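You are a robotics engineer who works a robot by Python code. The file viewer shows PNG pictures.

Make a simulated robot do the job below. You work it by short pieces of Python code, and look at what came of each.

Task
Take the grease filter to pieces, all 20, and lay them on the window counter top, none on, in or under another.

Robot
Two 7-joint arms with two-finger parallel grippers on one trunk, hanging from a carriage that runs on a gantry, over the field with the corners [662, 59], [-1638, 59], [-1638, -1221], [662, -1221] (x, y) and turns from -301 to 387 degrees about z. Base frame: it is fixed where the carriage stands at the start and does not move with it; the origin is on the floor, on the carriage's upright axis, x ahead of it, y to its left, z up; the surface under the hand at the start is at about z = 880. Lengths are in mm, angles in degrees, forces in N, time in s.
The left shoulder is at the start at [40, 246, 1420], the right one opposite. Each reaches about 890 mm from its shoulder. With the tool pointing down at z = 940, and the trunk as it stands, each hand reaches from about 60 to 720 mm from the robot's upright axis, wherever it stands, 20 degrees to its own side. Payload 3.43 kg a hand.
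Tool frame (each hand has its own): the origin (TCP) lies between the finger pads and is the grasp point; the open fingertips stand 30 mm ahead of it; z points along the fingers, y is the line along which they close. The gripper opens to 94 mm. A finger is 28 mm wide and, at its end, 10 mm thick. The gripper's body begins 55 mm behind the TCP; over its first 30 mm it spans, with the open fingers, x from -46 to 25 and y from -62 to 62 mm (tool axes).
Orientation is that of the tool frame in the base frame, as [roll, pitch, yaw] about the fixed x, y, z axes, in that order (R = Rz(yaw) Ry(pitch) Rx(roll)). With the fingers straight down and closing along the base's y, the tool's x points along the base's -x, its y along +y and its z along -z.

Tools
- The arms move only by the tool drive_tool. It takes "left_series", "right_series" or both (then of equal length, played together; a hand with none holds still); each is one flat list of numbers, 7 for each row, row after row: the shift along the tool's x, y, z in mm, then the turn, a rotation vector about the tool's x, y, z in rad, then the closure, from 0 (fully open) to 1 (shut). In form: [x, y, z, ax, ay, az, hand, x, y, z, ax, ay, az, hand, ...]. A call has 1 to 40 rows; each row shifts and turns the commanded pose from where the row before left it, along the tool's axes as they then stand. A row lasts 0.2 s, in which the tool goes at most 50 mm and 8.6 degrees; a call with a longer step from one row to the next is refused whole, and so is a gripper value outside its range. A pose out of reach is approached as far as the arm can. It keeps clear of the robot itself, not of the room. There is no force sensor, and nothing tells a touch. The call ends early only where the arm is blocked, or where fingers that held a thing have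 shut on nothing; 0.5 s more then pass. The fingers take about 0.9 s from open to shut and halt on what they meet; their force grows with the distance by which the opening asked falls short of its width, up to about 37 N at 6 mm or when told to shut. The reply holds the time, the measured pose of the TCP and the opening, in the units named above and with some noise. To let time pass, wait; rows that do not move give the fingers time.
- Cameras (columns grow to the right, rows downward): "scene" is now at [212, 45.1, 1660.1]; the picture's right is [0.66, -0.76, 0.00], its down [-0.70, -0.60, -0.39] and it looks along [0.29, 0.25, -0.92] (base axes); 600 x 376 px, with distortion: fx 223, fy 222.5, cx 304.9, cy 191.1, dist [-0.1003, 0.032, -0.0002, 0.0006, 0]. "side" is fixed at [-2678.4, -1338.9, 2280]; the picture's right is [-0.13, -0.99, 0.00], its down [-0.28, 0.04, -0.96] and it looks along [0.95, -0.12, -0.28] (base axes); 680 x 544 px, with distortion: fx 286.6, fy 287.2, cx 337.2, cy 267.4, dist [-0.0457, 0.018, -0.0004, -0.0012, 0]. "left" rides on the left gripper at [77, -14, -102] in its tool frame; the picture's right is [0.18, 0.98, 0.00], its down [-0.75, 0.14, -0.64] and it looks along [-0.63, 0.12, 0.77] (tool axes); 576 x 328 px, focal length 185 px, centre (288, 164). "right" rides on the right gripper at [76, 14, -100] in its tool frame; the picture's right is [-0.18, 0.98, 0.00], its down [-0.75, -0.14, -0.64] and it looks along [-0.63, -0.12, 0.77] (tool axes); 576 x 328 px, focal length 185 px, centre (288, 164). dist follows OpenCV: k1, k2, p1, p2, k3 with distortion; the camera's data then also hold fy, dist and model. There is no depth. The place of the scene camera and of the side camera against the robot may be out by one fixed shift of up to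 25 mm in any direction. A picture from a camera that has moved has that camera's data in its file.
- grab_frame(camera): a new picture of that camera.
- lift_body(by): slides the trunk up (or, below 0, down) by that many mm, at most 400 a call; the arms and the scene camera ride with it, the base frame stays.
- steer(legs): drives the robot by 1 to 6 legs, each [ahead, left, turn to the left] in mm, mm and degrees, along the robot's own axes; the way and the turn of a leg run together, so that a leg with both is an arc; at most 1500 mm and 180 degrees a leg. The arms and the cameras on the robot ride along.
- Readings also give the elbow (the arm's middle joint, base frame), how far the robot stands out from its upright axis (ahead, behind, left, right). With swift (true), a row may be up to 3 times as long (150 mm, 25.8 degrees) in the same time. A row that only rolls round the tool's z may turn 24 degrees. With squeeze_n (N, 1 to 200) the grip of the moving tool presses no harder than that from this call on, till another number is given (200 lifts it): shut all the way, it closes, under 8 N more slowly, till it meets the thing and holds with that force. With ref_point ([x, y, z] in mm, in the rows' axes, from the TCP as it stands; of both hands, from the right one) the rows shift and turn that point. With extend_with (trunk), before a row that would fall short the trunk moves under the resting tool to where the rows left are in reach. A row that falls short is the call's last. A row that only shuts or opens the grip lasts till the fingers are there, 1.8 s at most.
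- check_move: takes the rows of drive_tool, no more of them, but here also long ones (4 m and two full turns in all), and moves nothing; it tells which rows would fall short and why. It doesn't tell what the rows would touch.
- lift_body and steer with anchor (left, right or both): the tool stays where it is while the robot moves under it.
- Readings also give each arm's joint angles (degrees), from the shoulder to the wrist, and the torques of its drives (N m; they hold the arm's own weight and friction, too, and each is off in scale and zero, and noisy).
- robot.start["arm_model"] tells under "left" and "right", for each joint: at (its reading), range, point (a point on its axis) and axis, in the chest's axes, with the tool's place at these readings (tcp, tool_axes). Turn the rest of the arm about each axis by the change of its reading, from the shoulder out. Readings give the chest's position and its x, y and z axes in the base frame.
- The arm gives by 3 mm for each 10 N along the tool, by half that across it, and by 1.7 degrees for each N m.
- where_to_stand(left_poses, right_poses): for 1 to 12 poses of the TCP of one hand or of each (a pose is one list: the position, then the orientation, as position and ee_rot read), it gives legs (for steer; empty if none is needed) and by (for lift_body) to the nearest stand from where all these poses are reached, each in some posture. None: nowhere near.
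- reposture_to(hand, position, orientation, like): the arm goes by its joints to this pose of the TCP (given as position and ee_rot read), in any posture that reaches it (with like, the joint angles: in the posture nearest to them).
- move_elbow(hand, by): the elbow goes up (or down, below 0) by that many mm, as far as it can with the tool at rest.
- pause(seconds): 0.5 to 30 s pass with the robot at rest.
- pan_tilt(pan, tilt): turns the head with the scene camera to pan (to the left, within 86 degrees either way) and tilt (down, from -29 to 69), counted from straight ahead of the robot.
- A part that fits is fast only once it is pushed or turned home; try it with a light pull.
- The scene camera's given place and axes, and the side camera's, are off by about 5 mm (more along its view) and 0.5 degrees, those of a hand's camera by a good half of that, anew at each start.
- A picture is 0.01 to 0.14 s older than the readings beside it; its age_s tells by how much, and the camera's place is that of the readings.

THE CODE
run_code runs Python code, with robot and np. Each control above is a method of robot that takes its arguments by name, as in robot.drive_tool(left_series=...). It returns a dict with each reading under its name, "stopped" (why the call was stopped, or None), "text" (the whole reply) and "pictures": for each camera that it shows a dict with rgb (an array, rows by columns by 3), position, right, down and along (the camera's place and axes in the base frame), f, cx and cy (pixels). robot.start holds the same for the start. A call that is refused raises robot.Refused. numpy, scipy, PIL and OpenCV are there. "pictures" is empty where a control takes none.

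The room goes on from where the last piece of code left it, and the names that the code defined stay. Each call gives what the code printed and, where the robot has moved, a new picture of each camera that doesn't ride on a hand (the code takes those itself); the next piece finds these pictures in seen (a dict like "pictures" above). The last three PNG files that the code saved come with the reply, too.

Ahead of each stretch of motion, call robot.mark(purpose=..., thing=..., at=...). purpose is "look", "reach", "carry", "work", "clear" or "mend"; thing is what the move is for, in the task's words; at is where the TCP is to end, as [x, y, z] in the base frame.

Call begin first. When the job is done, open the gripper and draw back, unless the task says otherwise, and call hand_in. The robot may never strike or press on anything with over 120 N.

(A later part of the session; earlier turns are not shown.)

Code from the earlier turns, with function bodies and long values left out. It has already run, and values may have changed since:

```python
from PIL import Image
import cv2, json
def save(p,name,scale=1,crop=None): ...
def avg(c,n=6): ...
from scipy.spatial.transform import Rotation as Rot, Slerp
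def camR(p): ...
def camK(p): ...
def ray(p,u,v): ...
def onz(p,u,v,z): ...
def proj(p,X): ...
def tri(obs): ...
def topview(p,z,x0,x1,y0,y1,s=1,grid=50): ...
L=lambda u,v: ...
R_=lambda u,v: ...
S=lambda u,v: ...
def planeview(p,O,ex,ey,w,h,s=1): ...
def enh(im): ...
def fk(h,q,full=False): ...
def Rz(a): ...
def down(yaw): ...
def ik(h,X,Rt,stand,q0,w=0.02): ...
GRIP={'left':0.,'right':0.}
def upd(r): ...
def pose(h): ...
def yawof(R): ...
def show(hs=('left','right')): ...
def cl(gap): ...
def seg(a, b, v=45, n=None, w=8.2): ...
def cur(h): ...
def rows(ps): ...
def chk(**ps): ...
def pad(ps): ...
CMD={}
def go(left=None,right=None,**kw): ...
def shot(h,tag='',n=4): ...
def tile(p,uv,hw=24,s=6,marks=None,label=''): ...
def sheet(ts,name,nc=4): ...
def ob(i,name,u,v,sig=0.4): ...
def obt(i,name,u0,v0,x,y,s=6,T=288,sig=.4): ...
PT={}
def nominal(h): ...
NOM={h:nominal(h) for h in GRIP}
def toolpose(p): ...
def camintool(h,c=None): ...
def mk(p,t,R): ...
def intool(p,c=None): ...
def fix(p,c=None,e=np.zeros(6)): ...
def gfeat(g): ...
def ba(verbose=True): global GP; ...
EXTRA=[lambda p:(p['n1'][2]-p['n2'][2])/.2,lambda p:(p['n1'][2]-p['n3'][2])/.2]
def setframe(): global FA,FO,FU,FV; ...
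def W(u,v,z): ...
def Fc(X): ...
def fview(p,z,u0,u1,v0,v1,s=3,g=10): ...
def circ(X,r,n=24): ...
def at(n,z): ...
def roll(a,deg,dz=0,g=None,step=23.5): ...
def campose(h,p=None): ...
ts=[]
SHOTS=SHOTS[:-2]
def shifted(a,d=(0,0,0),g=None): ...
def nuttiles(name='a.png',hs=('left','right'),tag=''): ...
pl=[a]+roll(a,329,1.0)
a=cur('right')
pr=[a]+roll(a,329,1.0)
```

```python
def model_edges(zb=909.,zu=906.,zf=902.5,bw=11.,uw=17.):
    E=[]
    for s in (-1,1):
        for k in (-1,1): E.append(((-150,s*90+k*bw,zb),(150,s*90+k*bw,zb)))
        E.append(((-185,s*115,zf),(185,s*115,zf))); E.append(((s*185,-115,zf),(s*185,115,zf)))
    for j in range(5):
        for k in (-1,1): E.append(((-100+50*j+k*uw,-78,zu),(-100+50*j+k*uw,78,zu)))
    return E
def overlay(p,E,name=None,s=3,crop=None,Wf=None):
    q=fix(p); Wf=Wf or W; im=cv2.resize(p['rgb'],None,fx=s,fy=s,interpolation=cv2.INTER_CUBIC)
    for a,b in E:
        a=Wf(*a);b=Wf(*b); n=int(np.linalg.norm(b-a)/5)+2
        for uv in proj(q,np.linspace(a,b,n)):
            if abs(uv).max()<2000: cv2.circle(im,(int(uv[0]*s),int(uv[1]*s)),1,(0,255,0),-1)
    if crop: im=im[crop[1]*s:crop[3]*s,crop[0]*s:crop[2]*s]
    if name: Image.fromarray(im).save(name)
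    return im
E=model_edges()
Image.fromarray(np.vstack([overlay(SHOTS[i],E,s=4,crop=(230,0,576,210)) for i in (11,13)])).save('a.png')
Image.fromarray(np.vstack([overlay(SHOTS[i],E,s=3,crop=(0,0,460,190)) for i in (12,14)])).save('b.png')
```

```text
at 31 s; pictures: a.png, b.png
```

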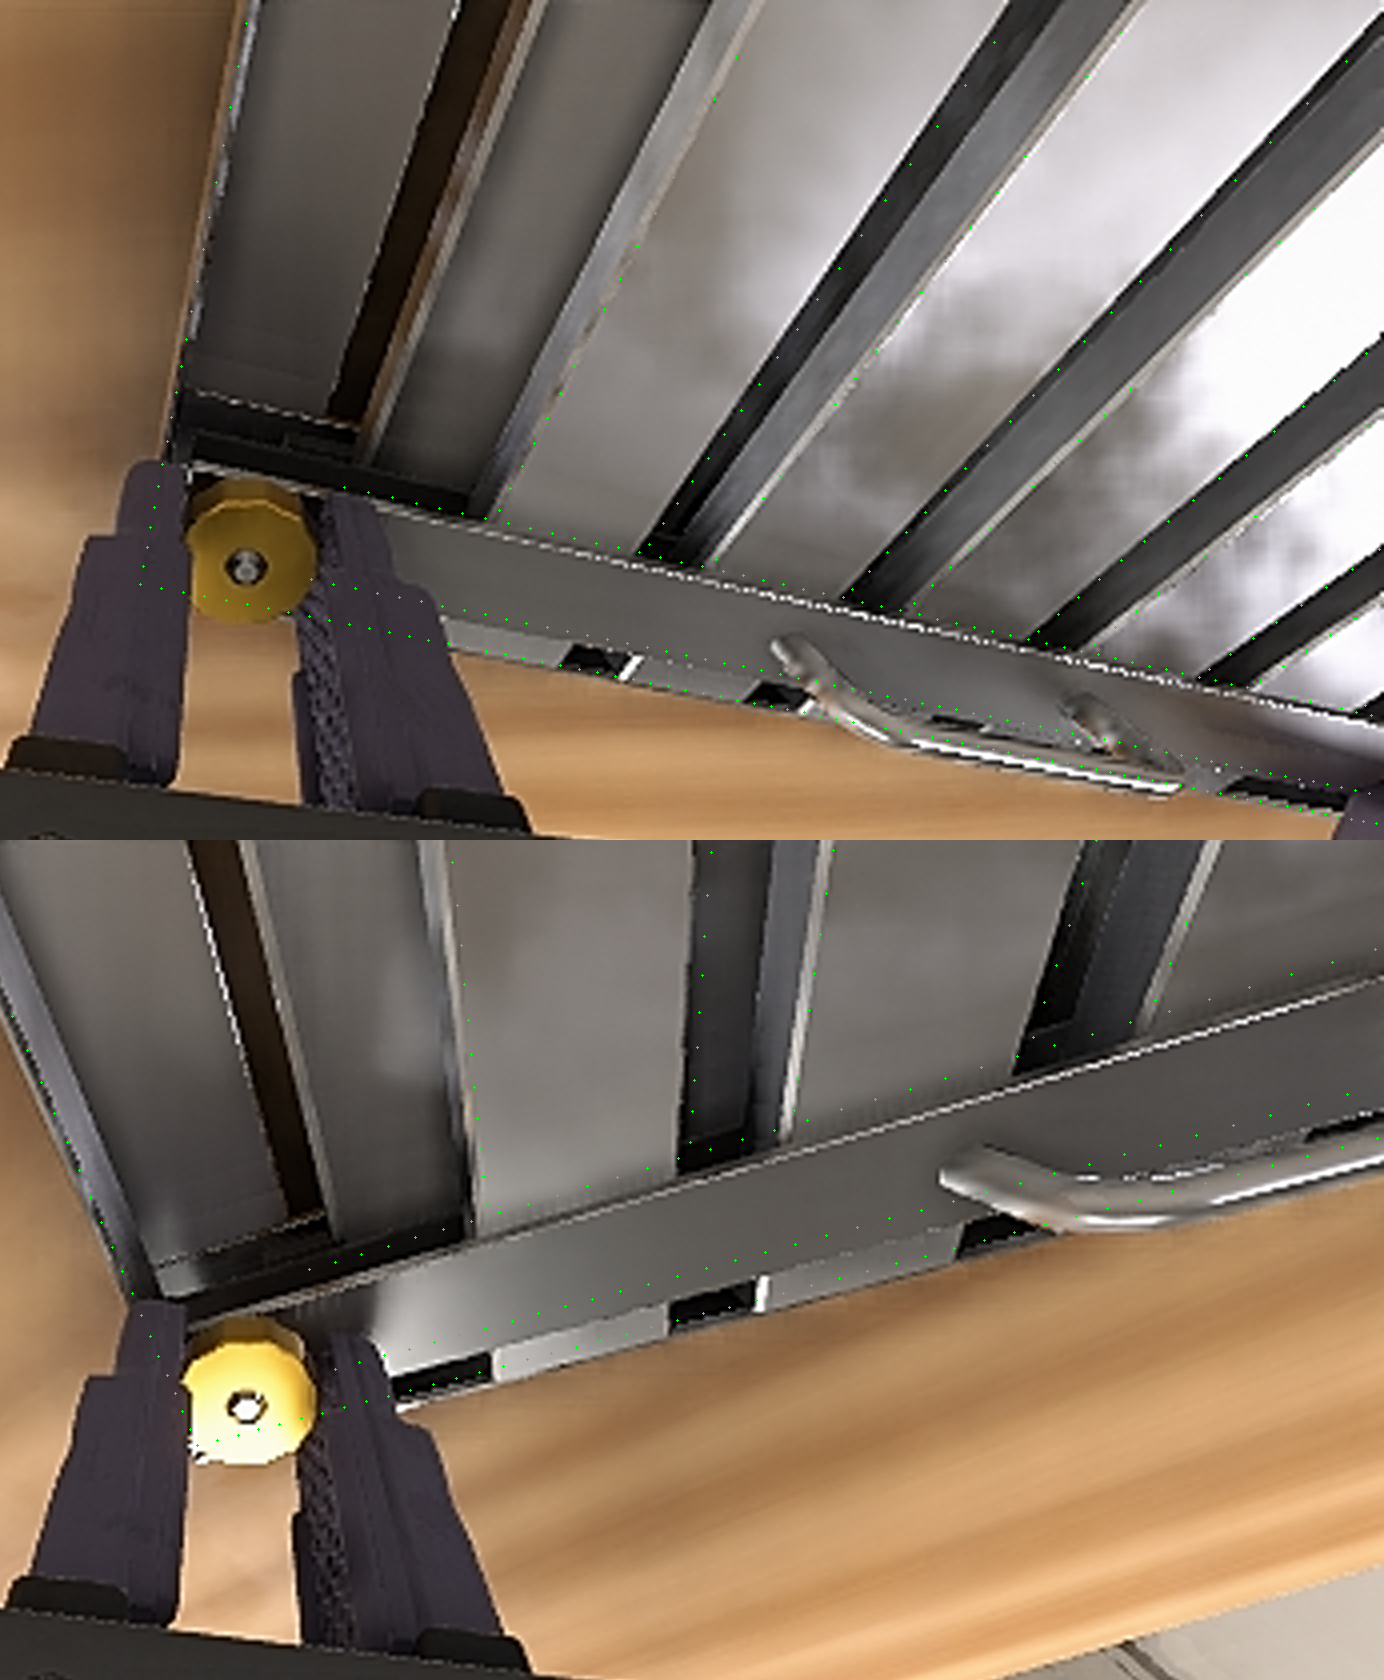

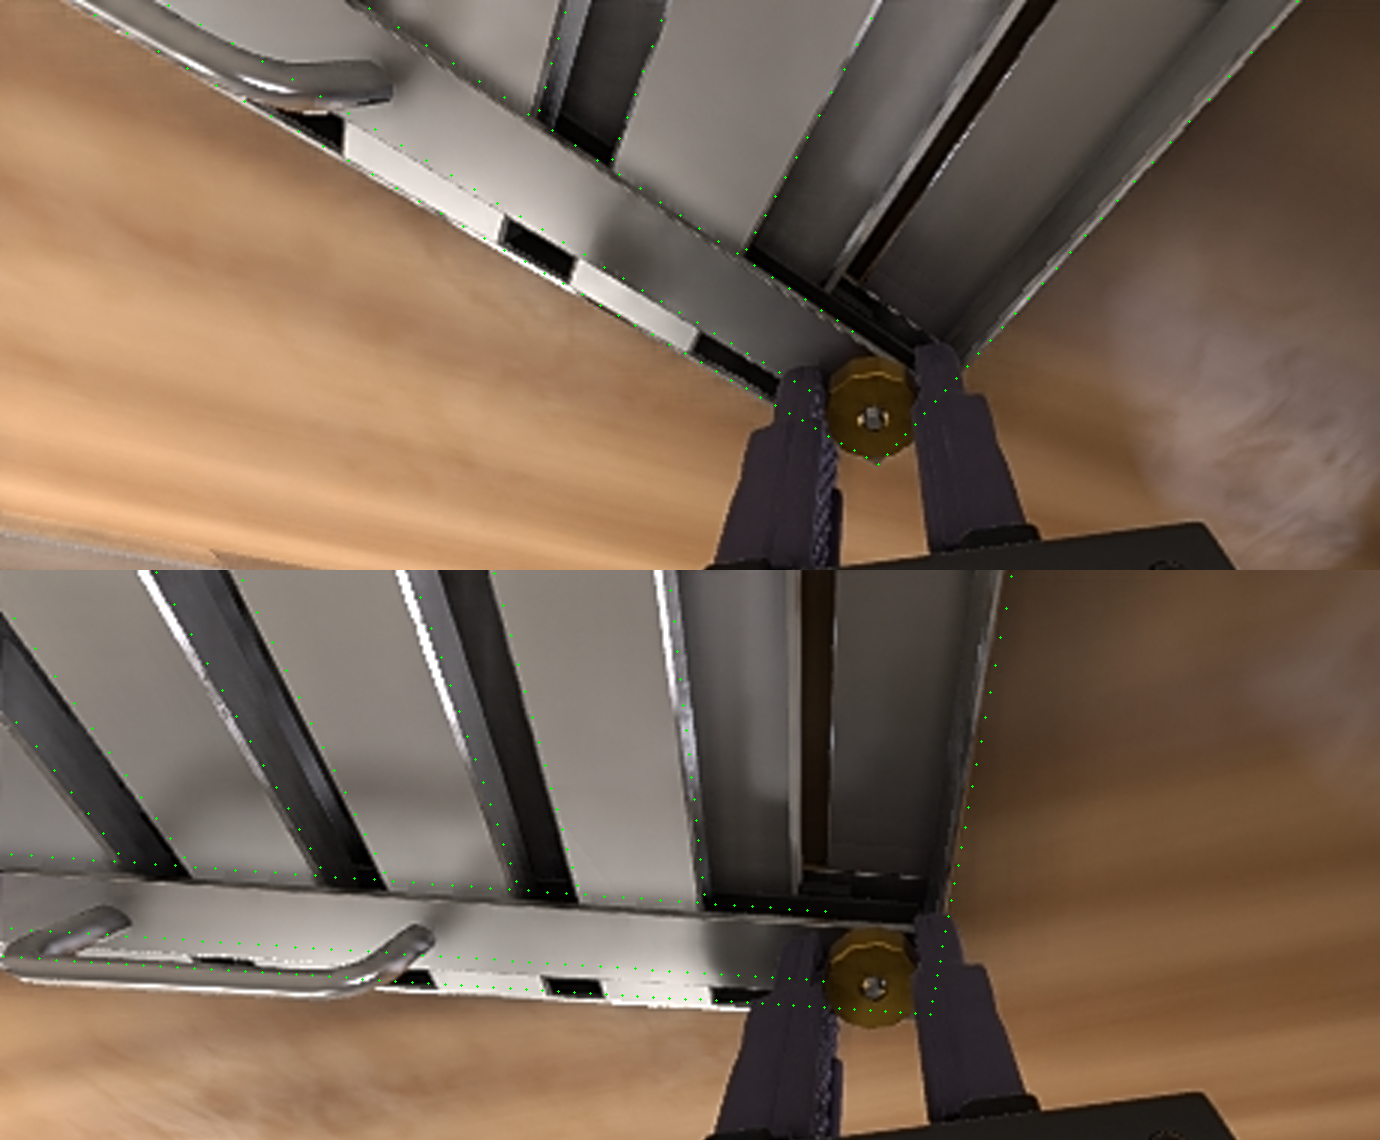

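```python
a=cur('left'); pl=[a]+roll(a,70,3.0); a=cur('right'); pr=[a]+roll(a,70,3.0)
print(CMD['left'][0],CMD['right'][0])
chk(left=pl,right=pr)
go(left=pl,right=pr); show()
nuttiles('a.png')
Image.fromarray(np.vstack([overlay(SHOTS[-2],E,s=3,crop=(116,0,576,210)),overlay(SHOTS[-1],E,s=3,crop=(0,0,460,210))])).save('b.png')
```

```text
[332.9 257.9 945.8] [649.2 159.7 945.8]
every row is in reach
left [333.4 257.6 944.9] yaw 113.9 z [-0.0, -0.004, -1.0] gap 25.9 q [0.7, -10.5, -21.7, 81.7, 69.8, -80.0, 157.4] tq [11.81, -6.4, -1.4, 10.75, -0.03, 0.68, 0.05] el [273.7, -48.5, 1195.0]
right [648.4 157.6 945. ] yaw 156.9 z [0.006, -0.0, -1.0] gap 25.3 q [-1.8, 28.3, -28.1, 100.0, -76.8, -65.8, -140.1] tq [8.24, 1.24, 5.81, 14.17, -0.38, 0.18, 0.04] el [837.7, -72.8, 1223.6]
t 31.6 stand [443.0, -119.8, 89.5] chest [444.6, -124.3, 1529.5]
at 32 s; pictures: scene, side, a.png, b.png
```

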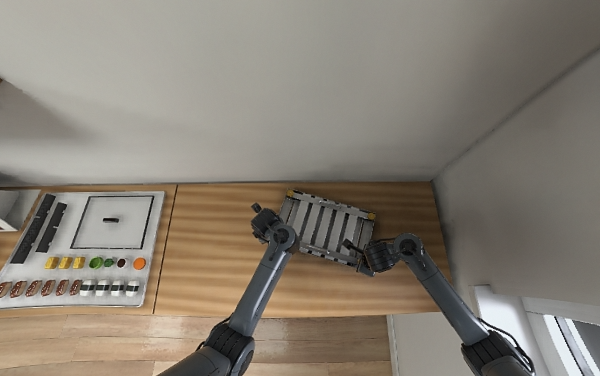

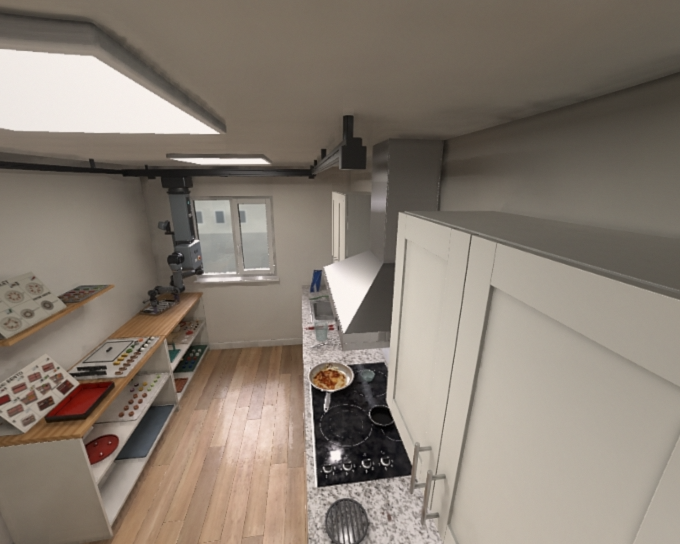

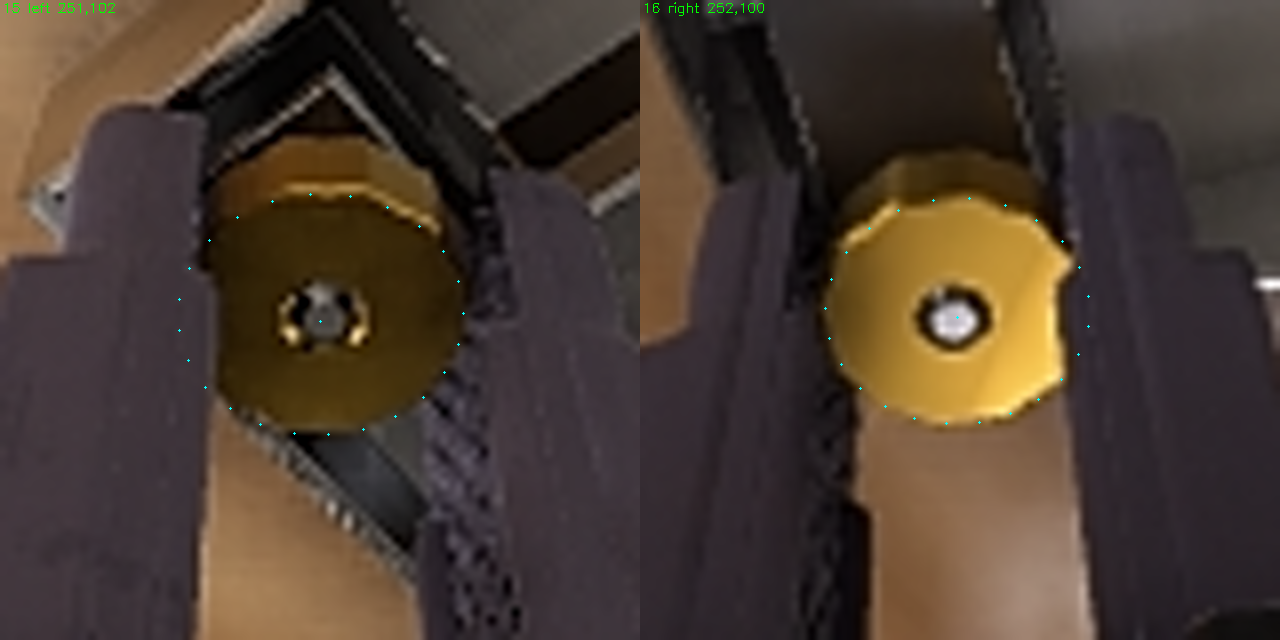

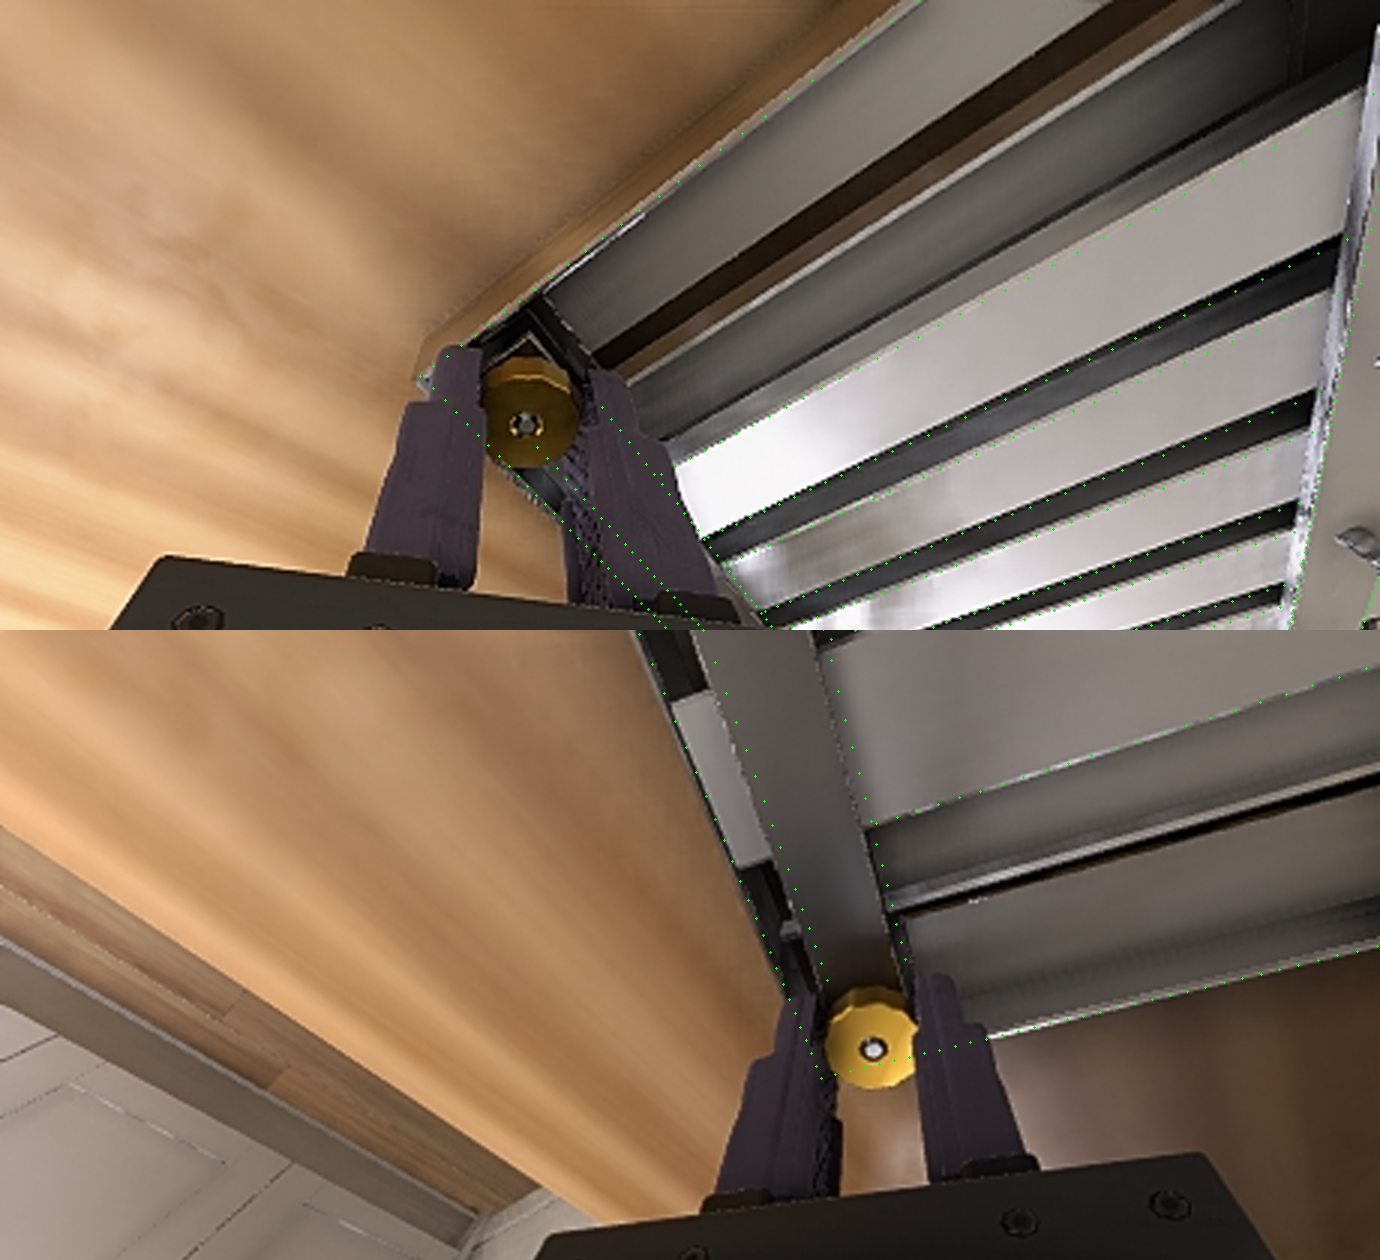

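```python
P_={}
for h in GRIP:
    a=cur(h); print(CMD[h][0]); p=[a,shifted(a,(0,0,-2.5))]; p+=[shifted(p[-1],g=cl(40))]; p+=roll(p[-1],-450); P_[h]=p
t=robot.check_move(**{h+'_series':rows(p) for h,p in P_.items()})['text']; print(t)
if 'every row' in t:
    go(**P_); show(); nuttiles('a.png'); print(CMD['left'][0],CMD['right'][0])
```

```text
[331.8 257.1 948.8]
[646.6 157.3 948.4]
every row is in reach
left [332.9 258.9 944.4] yaw 23.6 z [-0.003, 0.002, -1.0] gap 39.9 q [33.8, 24.1, -66.3, 80.8, -72.2, -47.5, -118.0] tq [14.84, 0.21, 5.88, 6.48, 0.11, -0.04, 0.01] el [84.6, 109.8, 1271.7]
right [648.2 158.3 947.1] yaw 66.6 z [-0.002, -0.001, -1.0] gap 40.2 q [-16.2, -8.0, -12.7, 100.7, 72.6, -78.6, 140.6] tq [4.33, -3.01, -1.8, 10.75, -0.05, 0.2, 0.01] el [639.8, -152.7, 1199.4]
t 36.9 stand [442.9, -119.8, 89.5] chest [444.4, -124.1, 1529.5]
[333.4 257.6 942.4] [648.4 157.6 942.5]
at 37 s; pictures: scene, side, a.png
```

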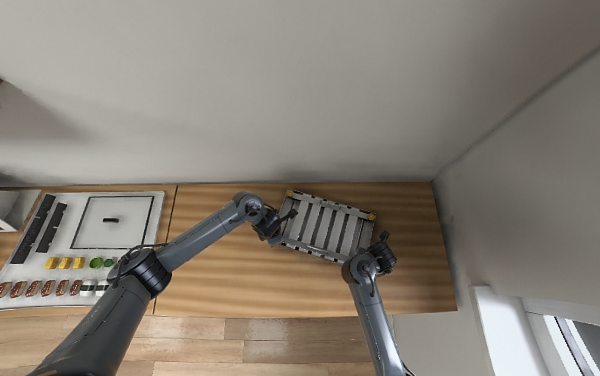

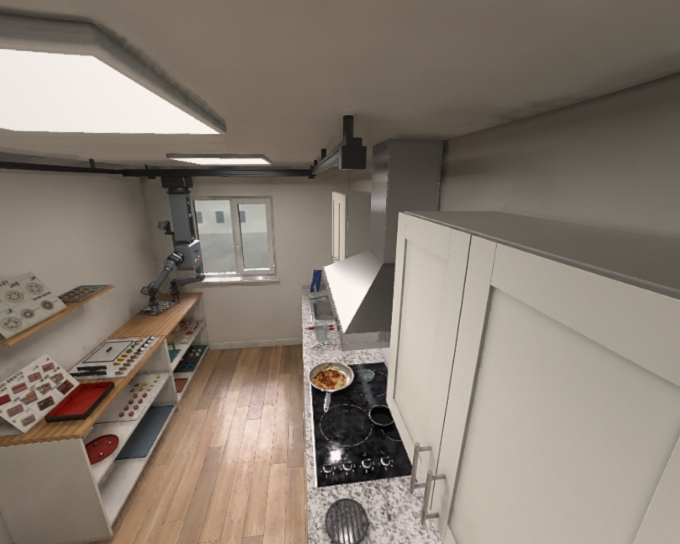

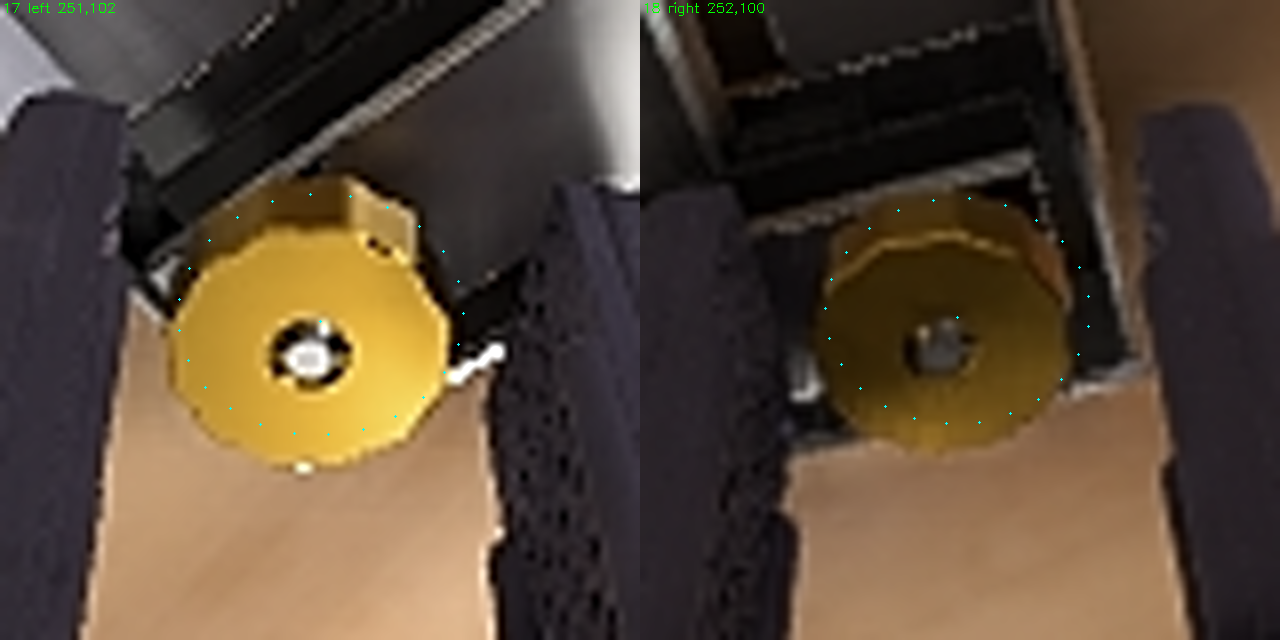

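```python
from scipy.ndimage import map_coordinates
from scipy.optimize import minimize
from scipy.spatial import ConvexHull
def yellow(rgb):
    f=rgb.astype(float); R,G,B=f[...,0],f[...,1],f[...,2]
    s=(G-B)/(G+8)
    h=(G-B)/(R-B+4)
    return np.clip(np.maximum((s-.42)/.16,np.minimum((h-.6)/.08,(s-.15)/.15)),0,1)
def fitnut(q,X0,up,freez=True,r=13.1,th=11.):
    Y=cv2.GaussianBlur(yellow(q['rgb']),(0,0),.6)
    ang=np.linspace(0,2*np.pi,48,endpoint=False); C=np.stack([np.cos(ang),np.sin(ang),0*ang],1)*r
    def outline(X):
        uv=proj(q,np.vstack([X+C,X+C-np.array([0,0,up*th])])); return uv[ConvexHull(uv).vertices]
    def sc(X,d):
        o=outline(X); n=np.roll(o,-1,0)-np.roll(o,1,0); n=np.stack([n[:,1],-n[:,0]],1); n/=np.linalg.norm(n,axis=1)[:,None]
        t=0
        for k in d:
            a=o-n*k-.5;b=o+n*k-.5; t+=np.mean(map_coordinates(Y,[a[:,1],a[:,0]],order=1)-map_coordinates(Y,[b[:,1],b[:,0]],order=1))
        return -t/len(d)
    X0=np.array(X0,float)
    X=min((X0+[dx,dy,0] for dx in range(-14,15,2) for dy in range(-14,15,2)),key=lambda X:sc(X,[1.5,3]))
    n=3 if freez else 2
    ex=lambda x:np.r_[x,X[n:]]
    s=minimize(lambda x:sc(ex(x),[.6,1.2,2]),X[:n],method='Nelder-Mead',options=dict(initial_simplex=X[:n]+np.vstack([np.zeros(n),np.eye(n)*1.5]),xatol=.02))
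    return ex(s.x),-s.fun,outline(ex(s.x))
ts=[]
for i in (9,10,17,18):
    p=SHOTS[i]; q=intool(p); z=p['X'][2]-923.5
    X,s,o=fitnut(q,[0,0,z],-1); X2,s2,o=fitnut(q,[0,0,z],-1,False); print(i,X,round(s,2),X2,round(s2,2),'abs',p['X']+p['R']@X2)
    ts.append(tile(p,proj(q,X)[0],30,6,o))
sheet(ts,'a.png',4)
Image.fromarray(np.vstack([overlay(SHOTS[-2],E,s=3,crop=(116,0,576,210)),overlay(SHOTS[-1],E,s=3,crop=(0,0,460,210))])).save('b.png')
```

```text
code20:8: RuntimeWarning: divide by zero encountered in divide
  h=(G-B)/(R-B+4)
code20:8: RuntimeWarning: invalid value encountered in divide
  h=(G-B)/(R-B+4)
9 [-9.    0.96 29.61] 0.63 [-3.8  -0.57 21.  ] 0.47 abs [331.84 257.66 923.49]
10 [-5.54 -3.14 29.03] 0.67 [-0.46 -2.4  20.7 ] 0.52 abs [648.11 157.63 923.5 ]
17 [-6.7   0.78 23.84] 0.59 [-4.41  0.39 20.9 ] 0.57 abs [328.95 256.83 923.51]
18 [-10.75  -3.47  30.65] 0.71 [-6.25 -2.84 23.6 ] 0.6 abs [643.06 153.67 923.52]
at 37 s; pictures: a.png, b.png
```

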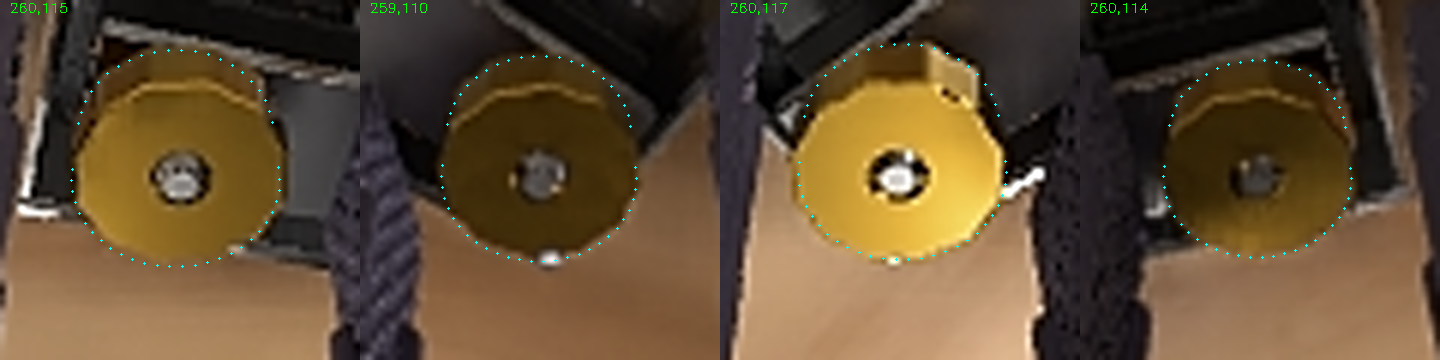

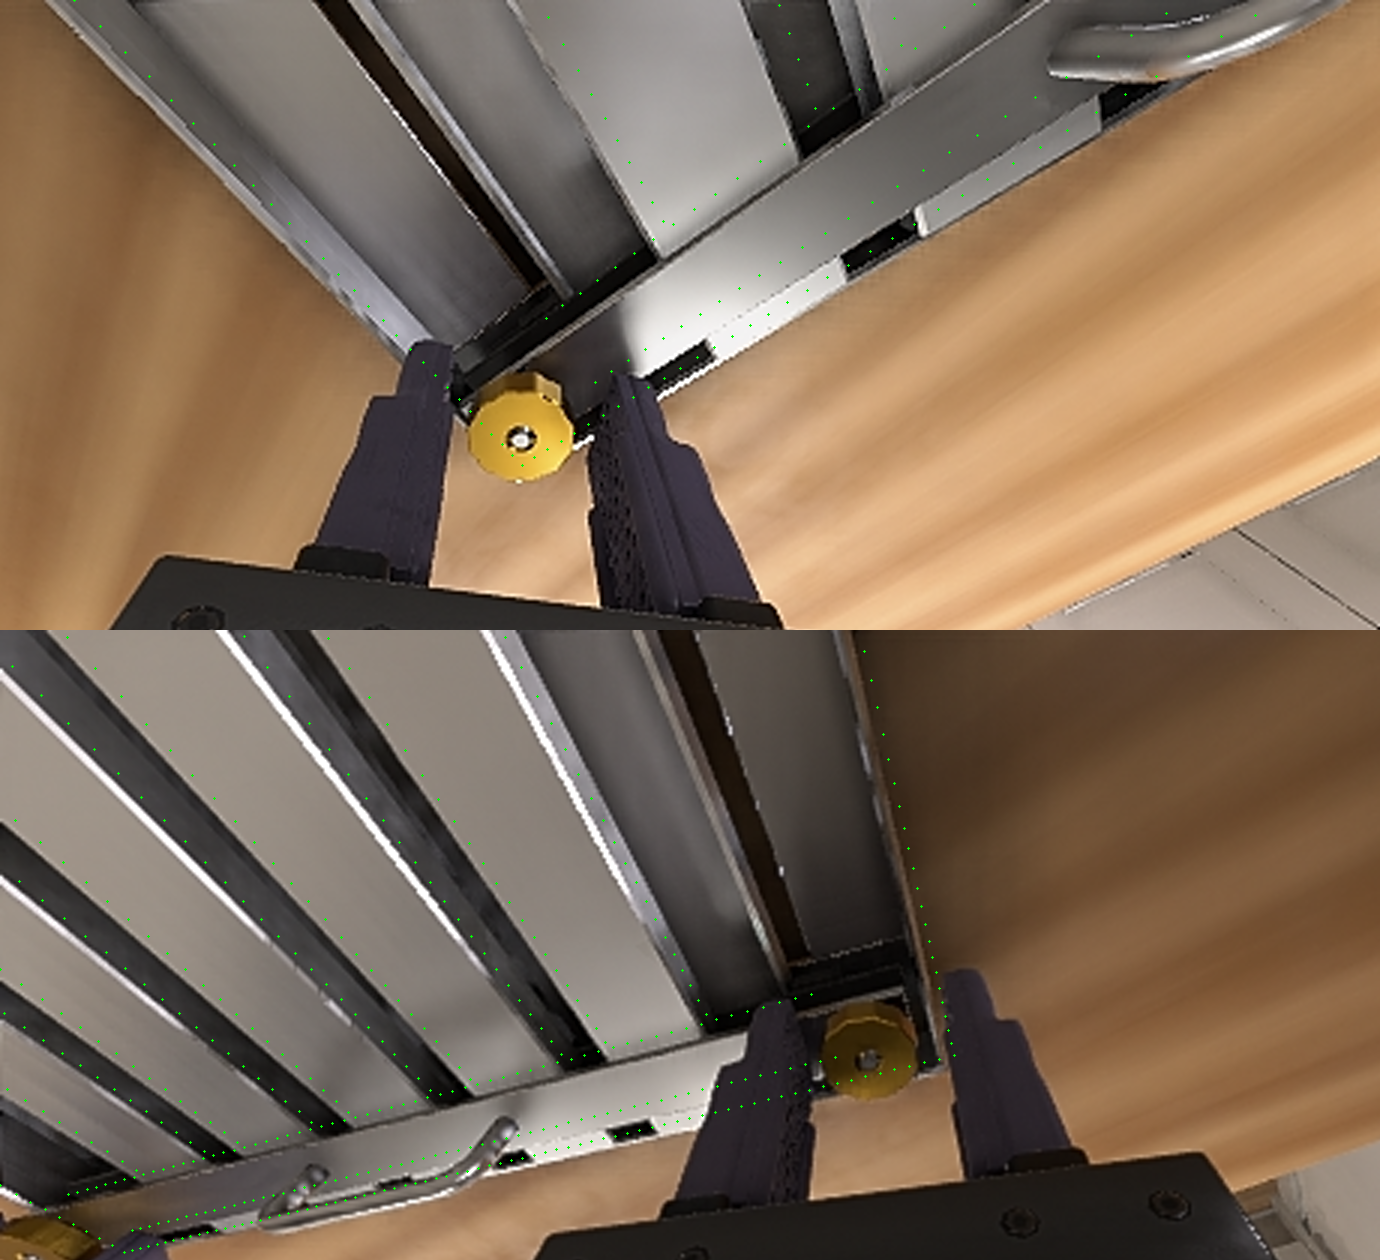

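```python
import warnings; warnings.filterwarnings('ignore')
s=shot('scene','after stroke1',8)
def ecc(a,b,box,mode=cv2.MOTION_EUCLIDEAN):
    f=lambda p:cv2.cvtColor(p['rgb'],cv2.COLOR_RGB2GRAY).astype('f4')[box[1]:box[3],box[0]:box[2]]
    return cv2.findTransformECC(f(a),f(b),np.eye(2,3,dtype='f4'),mode,(3,200,1e-7),None,3)
print(ecc(SHOTS[8],s,(296,186,350,250),0)); print(ecc(SHOTS[8],s,(20,190,170,310),0)); print(s['position'],SHOTS[8]['position'])
sheet([tile(SHOTS[8],(330,230),60,5),tile(s,(330,230),60,5)],'a.png',2)
for i,u,v in ((17,251+310/8,102+355/8),(18,252+300/8,100+347/8)):
    p=SHOTS[i]
    for zt in (923.5,925): print(onz(intool(p),u,v,p['X'][2]-zt),onz(fix(p),u,v,zt),campose(p['cam'],p)[0])
```

```text
(0.9426349872644373, array([[ 1.  ,  0.  , -0.44],
       [ 0.  ,  1.  ,  0.55]], dtype=float32))
(0.695633260297928, array([[ 1.  ,  0.  , -0.36],
       [ 0.  ,  1.  ,  0.1 ]], dtype=float32))
[ 446.8  101.4 1768.1] [ 446.9  101.5 1768.6]
[-4.07 -0.19 20.9 ] [328.   256.64 923.5 ] [331.13 257.49 945.04]
[-3.07 -0.39 19.4 ] [328.84 257.22 925.  ] [331.13 257.49 945.04]
[-5.14 -2.72 23.6 ] [644.37 154.75 923.5 ] [649.28 157.73 945.81]
[-4.17 -2.54 22.1 ] [644.92 155.58 925.  ] [649.28 157.73 945.81]
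at 37 s; pictures: a.png
```

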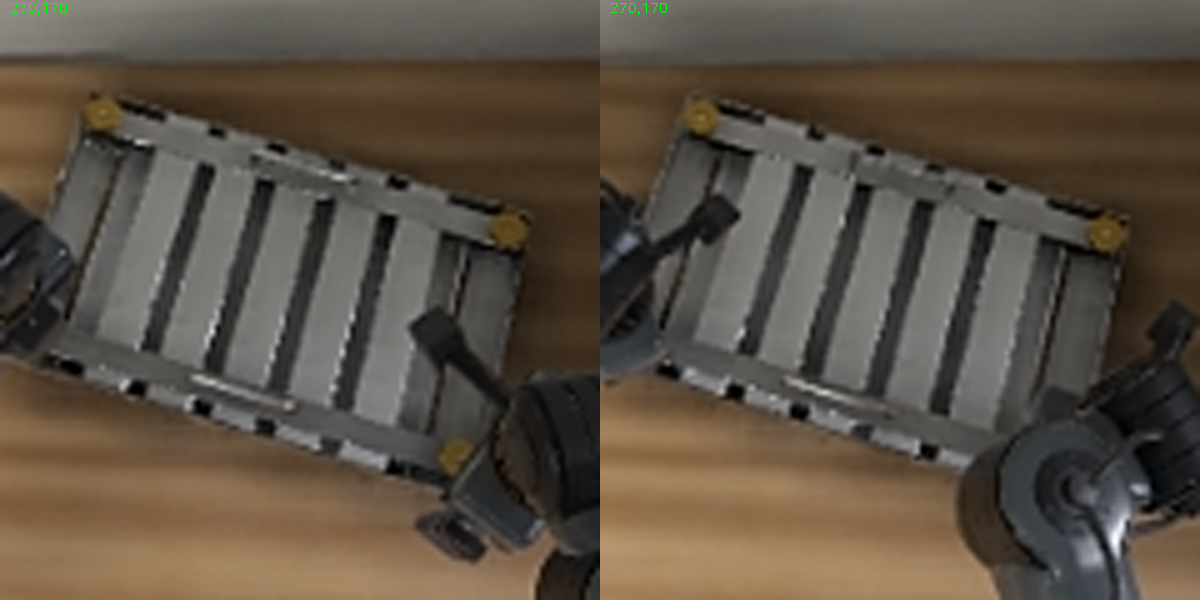

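```python
ob(9,'n1',244+323/7,93+361/7,.3);ob(10,'n3',240+343/7,90+344/7,.3)
ob(17,'n1e',251+310/8,102+355/8,.3);ob(18,'n3e',252+300/8,100+347/8,.3)
PT['n1e']=PT['n1']+[-2,-2,0];PT['n3e']=PT['n3']+[-2,-2,0]
for n in ('n1','n3'):
    for k,(m,sg) in enumerate(((-1.7,.7),(-2.2,.8),(.7,.6))):
        EXTRA.append(lambda p,n=n,k=k,m=m,sg=sg:(p[n+'e'][k]-p[n][k]-m)/sg)
ob(9,'c1t',244+132/7,93+405/7,.6)
ba()
for i,p in enumerate(SHOTS):
    if p['cam'] in GRIP: print(i,p['cam'],campose(p['cam'],p)[0]-p['X'])
```

```text
left [-2.18 -1.43  6.43  0.3  -0.03 -0.16] +- [0.26 0.33 0.45 0.11 0.09 0.07]
right [-2.75  1.56 -7.59  0.17 -0.06  0.01] +- [0.22 0.33 0.52 0.1  0.09 0.08]
scene [-4.14 -4.04  3.71  0.2  -0.13  0.17] +- [6.29 6.34 4.62 0.41 0.4  0.3 ]
c1b [307.63 242.99 877.89] +- [0.67 0.88 1.56]
c1t [307.56 243.04 904.98] +- [0.44 0.62 1.  ]
c2t [377.19 461.73 903.32] +- [0.88 0.87 1.29]
n1 [333.44 260.49 925.41] +- [0.33 0.35 0.62]
n1e [330.62 258.03 926.55] +- [0.6  0.5  0.84]
n2 [388.29 431.6  925.36] +- [0.5  0.47 0.64]
n3 [647.69 159.66 925.4 ] +- [0.37 0.47 0.63]
n3e [645.64 156.91 926.36] +- [0.48 0.6  0.83]
[ 13.94  25.03 -63.02  20.89  38.1   50.   -55.   -70.  ]
[(0, 'n1', [-0.0, -0.4]), (0, 'n2', [-0.2, 0.1]), (0, 'n3', [0.1, 0.1]), (1, 'n1', [0.3, 0.0]), (1, 'n2', [-0.2, 0.1]), (1, 'n3', [-0.2, 0.2]), (2, 'n1', [0.0, -0.0]), (2, 'n2', [-0.3, -0.0]), (3, 'n1', [0.2, -0.3]), (3, 'n2', [0.1, -0.0]), (4, 'n1', [-0.3, -0.1]), (4, 'n2', [-0.1, -0.0]), (6, 'n1', [0.0, -0.1]), (6, 'n2', [0.4, -0.1]), (7, 'n3', [0.0, -0.2]), (8, 'n2', [0.1, -0.0]), (8, 'n3', [-0.1, 0.0]), (0, 'c1t', [-0.1, 0.4]), (0, 'c2t', [0.2, 0.2]), (0, 'c1b', [-0.3, 0.1]), (1, 'c1t', [0.2, -0.1]), (2, 'c2t', [-0.3, 0.2]), (6, 'c1t', [-0.9, 0.2]), (6, 'c1b', [0.6, -0.5]), (6, 'c2t', [-0.3, -0.0]), (4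, 'c2t', [0.1, -0.4]), (1, 'c1b', [-0.6, 0.2]), (9, 'n1', [0.2, 0.0]), (10, 'n3', [-0.1, 0.1]), (17, 'n1e', [0.0, -0.1]), (18, 'n3e', [0.0, -0.1]), (9, 'c1t', [-0.1, -0.7])]
[ 1.23  0.82 -0.44 -0.53 -1.06  2.26  1.06  0.83  0.49 -0.23 -0.61 -0.15 -0.78  1.25  0.1  -0.78  0.04  0.6  -0.57  0.08  0.31  0.04  0.66 -0.61
  0.78 -0.1  -0.14  0.57 -0.35 -0.03 -0.05  0.53 -0.21  0.56  0.41 -0.31 -0.4  -0.56]
0 left [-0.23 -0.78  0.12]
1 right [-0.22  0.5  -0.85]
2 left [-1.05  0.06 -0.38]
3 right [ 0.4  -1.63 -0.03]
4 left [-0.69  0.09  0.3 ]
6 left [-0.09  0.42 -0.4 ]
7 right [ 1.73 -0.26  0.26]
9 left [ 0.01 -0.17 -0.22]
10 right [0.46 0.65 0.94]
11 left [-0.74  1.74 -0.58]
12 right [-0.23 -1.7   0.14]
13 left [-0.76 -0.11  0.39]
14 right [ 1.96 -0.71 -0.  ]
15 left [-0.82 -0.53  0.4 ]
16 right [ 0.1  -1.03  0.1 ]
17 left [-1.49 -1.52  0.54]
18 right [ 0.96 -0.2  -1.29]
at 37 s; pictures: none, as the robot has not moved
```

```python
setframe(); E=model_edges(zb=911,zu=908,zf=904.5)
def meas(h):
    X,R=pose(h); X2,R2=campose(h); return (X+X2)/2,Rot.from_matrix([R,R2]).mean().as_matrix()
def sync(h,gain=.3):
    X,R=meas(h); c=CMD[h]
    CMD[h]=(c[0]+gain*(X-c[0]),c[1]@Rot.from_rotvec(gain*Rot.from_matrix(c[1].T@R).as_rotvec()).as_matrix(),c[2]); return X-c[0]
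def cur(h): return CMD[h]
for h in GRIP: sync(h,1.)
P_={}
for h,i,u,v in (('left',17,251+310/8,102+355/8),('right',18,252+300/8,100+347/8)):
    p=SHOTS[i]; a=cur(h); d=onz(intool(p),u,v,a[0][2]-926.4); off=a[1]@d; off[2]=946.2-a[0][2]; print(h,a[0],d,off)
    p=[a,shifted(a,off,cl(35))]; p+=[shifted(p[-1],g=1)]; p+=roll(p[-1],376,1.2); p+=roll(p[-1],70,2.3); P_[h]=p
def trygo(P_,**kw):
    P_=pad(P_)
    t=robot.check_move(**{h+'_series':rows(p) for h,p in P_.items()})['text']
    if 'every row' not in t: raise RuntimeError(t)
    return go(**P_,**kw)
def err(hs=('left','right')):
    for h in ([hs] if isinstance(hs,str) else hs): print(h,'cmd',CMD[h][0],'meas-cmd',meas(h)[0]-CMD[h][0])
trygo(P_); show(); err(); nuttiles('a.png')
```

```text
left [332.16 258.14 944.67] [-2.09 -0.52 18.27] [-2.18 -0.31  1.53]
right [648.68 158.2  946.45] [-2.69 -2.3  20.05] [-3.22 -1.59 -0.25]
left [331.1 258.2 946.3] yaw 109.9 z [-0.001, -0.002, -1.0] gap 25.8 q [0.4, -8.6, -23.4, 82.8, 67.4, -81.7, 157.3] tq [11.66, -8.53, -2.39, 11.36, 0.18, -0.42, -0.07] el [262.9, -50.0, 1195.6]
right [647.3 155.1 947.4] yaw 152.8 z [0.005, -0.005, -1.0] gap 25.4 q [9.1, 37.0, -46.3, 101.0, -73.3, -56.8, -124.0] tq [10.51, 1.65, 9.09, 12.76, -0.01, 0.81, -0.01] el [875.6, -25.2, 1253.5]
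t 41.9 stand [442.9, -119.8, 89.5] chest [444.6, -124.4, 1530.0]
left cmd [329.97 257.83 949.7 ] meas-cmd [ 1.14  0.09 -2.26]
right cmd [645.47 156.61 949.7 ] meas-cmd [ 1.32 -1.66 -1.91]
at 42 s; pictures: scene, side, a.png
```

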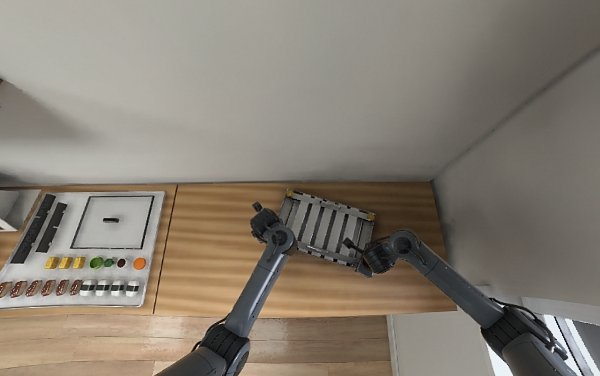

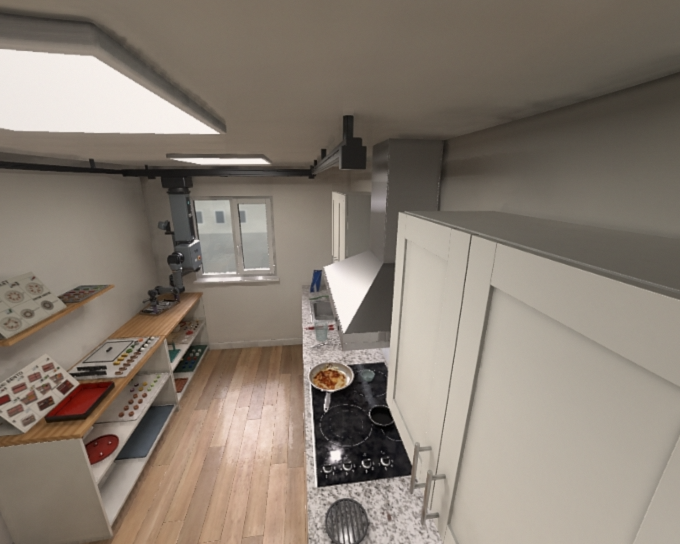

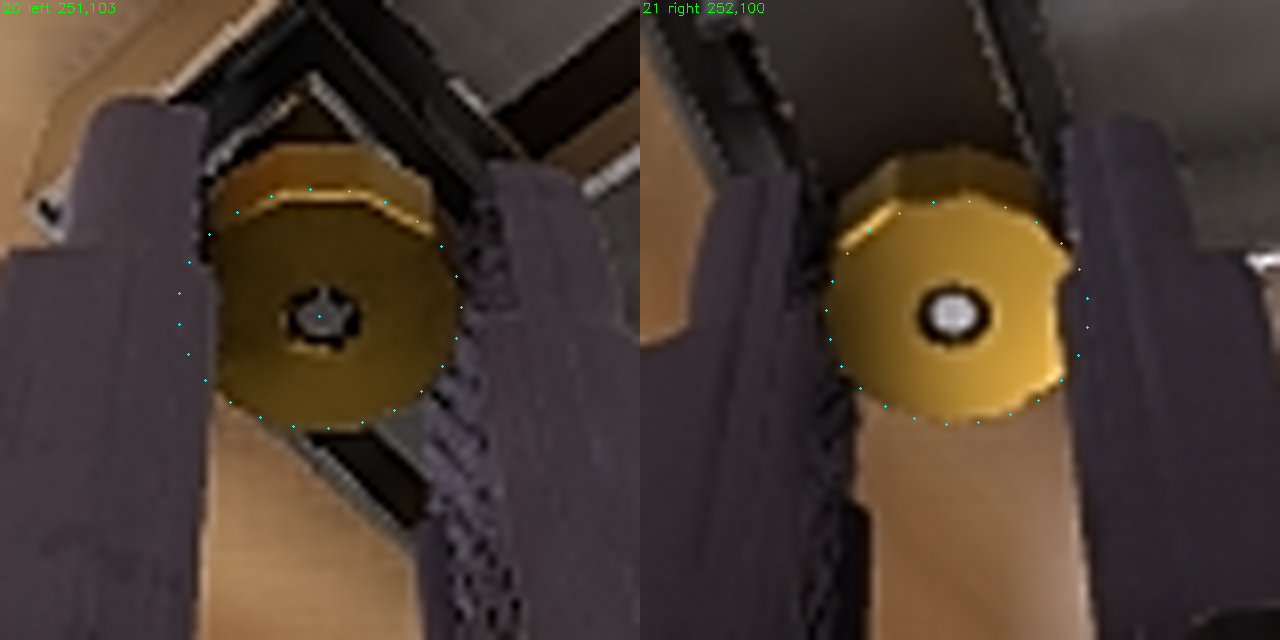

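```python
TURN={'left':845.,'right':845.}
def stroke(back,fwd,pull_old=2.3,pull=2.3,adj=None,hs=('left','right'),pitch=1.0):
    P_={}
    for h in hs:
        b=back[h] if isinstance(back,dict) else back; f=fwd[h] if isinstance(fwd,dict) else fwd
        d=np.array([0,0,-pull_old])+(np.array(adj[h]) if adj and h in adj else 0)
        a=cur(h); p=[a]
        if np.linalg.norm(d)>.05: p+=[shifted(a,d)]
        p+=[shifted(p[-1],g=cl(38))]; p+=roll(p[-1],-b); P_[h]=p
    P_=pad(P_)
    for h in hs:
        f=fwd[h] if isinstance(fwd,dict) else fwd
        p=P_[h]; p+=[shifted(p[-1],g=1)]; p+=roll(p[-1],f-47,pitch*(f-47)/360); p+=roll(p[-1],47,pitch*47/360+pull)
    P_=pad(P_); n=len(P_[hs[0]])
    if n>41:
        k=[i for i in range(2,n) if P_[hs[0]][i][2]==1 and P_[hs[0]][i-1][2]<1][0]
        trygo({h:p[:k] for h,p in P_.items()}); trygo({h:p[k-1:] for h,p in P_.items()})
    else: trygo(P_)
    for h in hs: TURN[h]+=fwd[h] if isinstance(fwd,dict) else fwd
    print(TURN); show(hs); err(hs)
stroke({'left':399,'right':458},399,adj={'left':(.5,0,0),'right':(.5,-.7,0)}); nuttiles('a.png')
```

```text
{'left': 1244.0, 'right': 1244.0}
left [332.  256.4 949.5] yaw 109.9 z [-0.0, -0.004, -1.0] gap 25.9 q [1.1, -10.7, -21.8, 81.8, 72.8, -80.1, 150.4] tq [11.47, -7.77, -2.6, 10.51, 0.29, -0.33, -0.07] el [275.9, -48.3, 1199.0]
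right [644.7 155.6 949.6] yaw 94.0 z [0.0, -0.005, -1.0] gap 25.6 q [-13.4, 11.3, -6.2, 101.4, -72.3, -80.1, -103.9] tq [8.0, -0.4, 2.45, 15.41, -0.1, 0.21, 0.11] el [753.9, -133.8, 1200.9]
t 51.8 stand [442.9, -119.8, 89.5] chest [444.4, -124.3, 1530.1]
left cmd [330.47 257.83 950.81] meas-cmd [ 0.79 -1.07 -1.59]
right cmd [645.97 155.91 950.81] meas-cmd [-0.36 -0.67 -1.46]
at 52 s; pictures: scene, side, a.png
```

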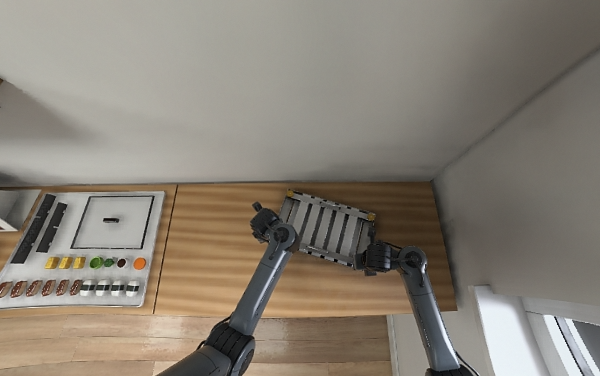

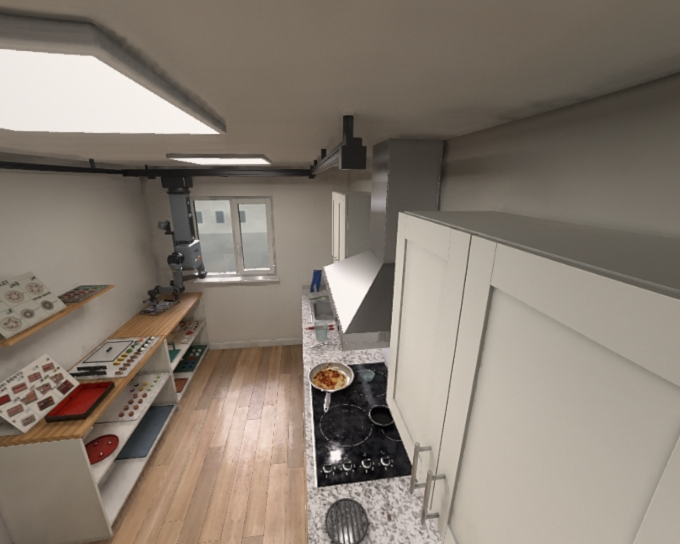

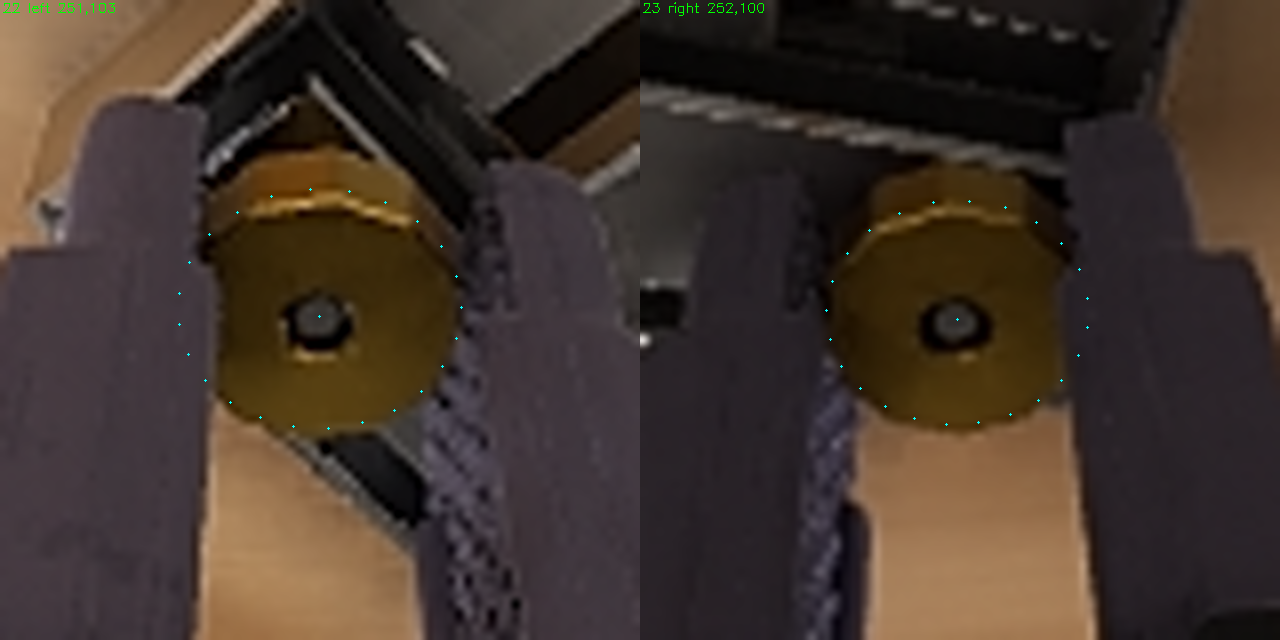

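```python
stroke(399,399); nuttiles('a.png')
```

```text
{'left': 1643.0, 'right': 1643.0}
left [331.2 258.  954.2] yaw 110.1 z [-0.007, -0.001, -1.0] gap 25.1 q [1.5, -9.4, -23.8, 82.2, 73.9, -81.4, 151.6] tq [8.35, -8.68, -2.46, 8.94, 0.0, -0.67, -0.01] el [265.4, -46.0, 1198.3]
right [643.9 155.9 952.2] yaw 94.2 z [0.002, -0.007, -1.0] gap 25.6 q [-14.0, 8.9, -3.8, 101.9, -73.1, -82.1, -106.1] tq [6.14, 0.08, 2.16, 11.29, -0.03, -0.11, 0.04] el [737.2, -139.9, 1198.7]
t 60.8 stand [442.9, -119.8, 89.5] chest [444.1, -123.8, 1530.4]
left cmd [330.47 257.83 951.92] meas-cmd [0.23 0.51 2.8 ]
right cmd [645.97 155.91 951.92] meas-cmd [-1.07 -0.3   0.66]
at 61 s; pictures: scene, side, a.png
```

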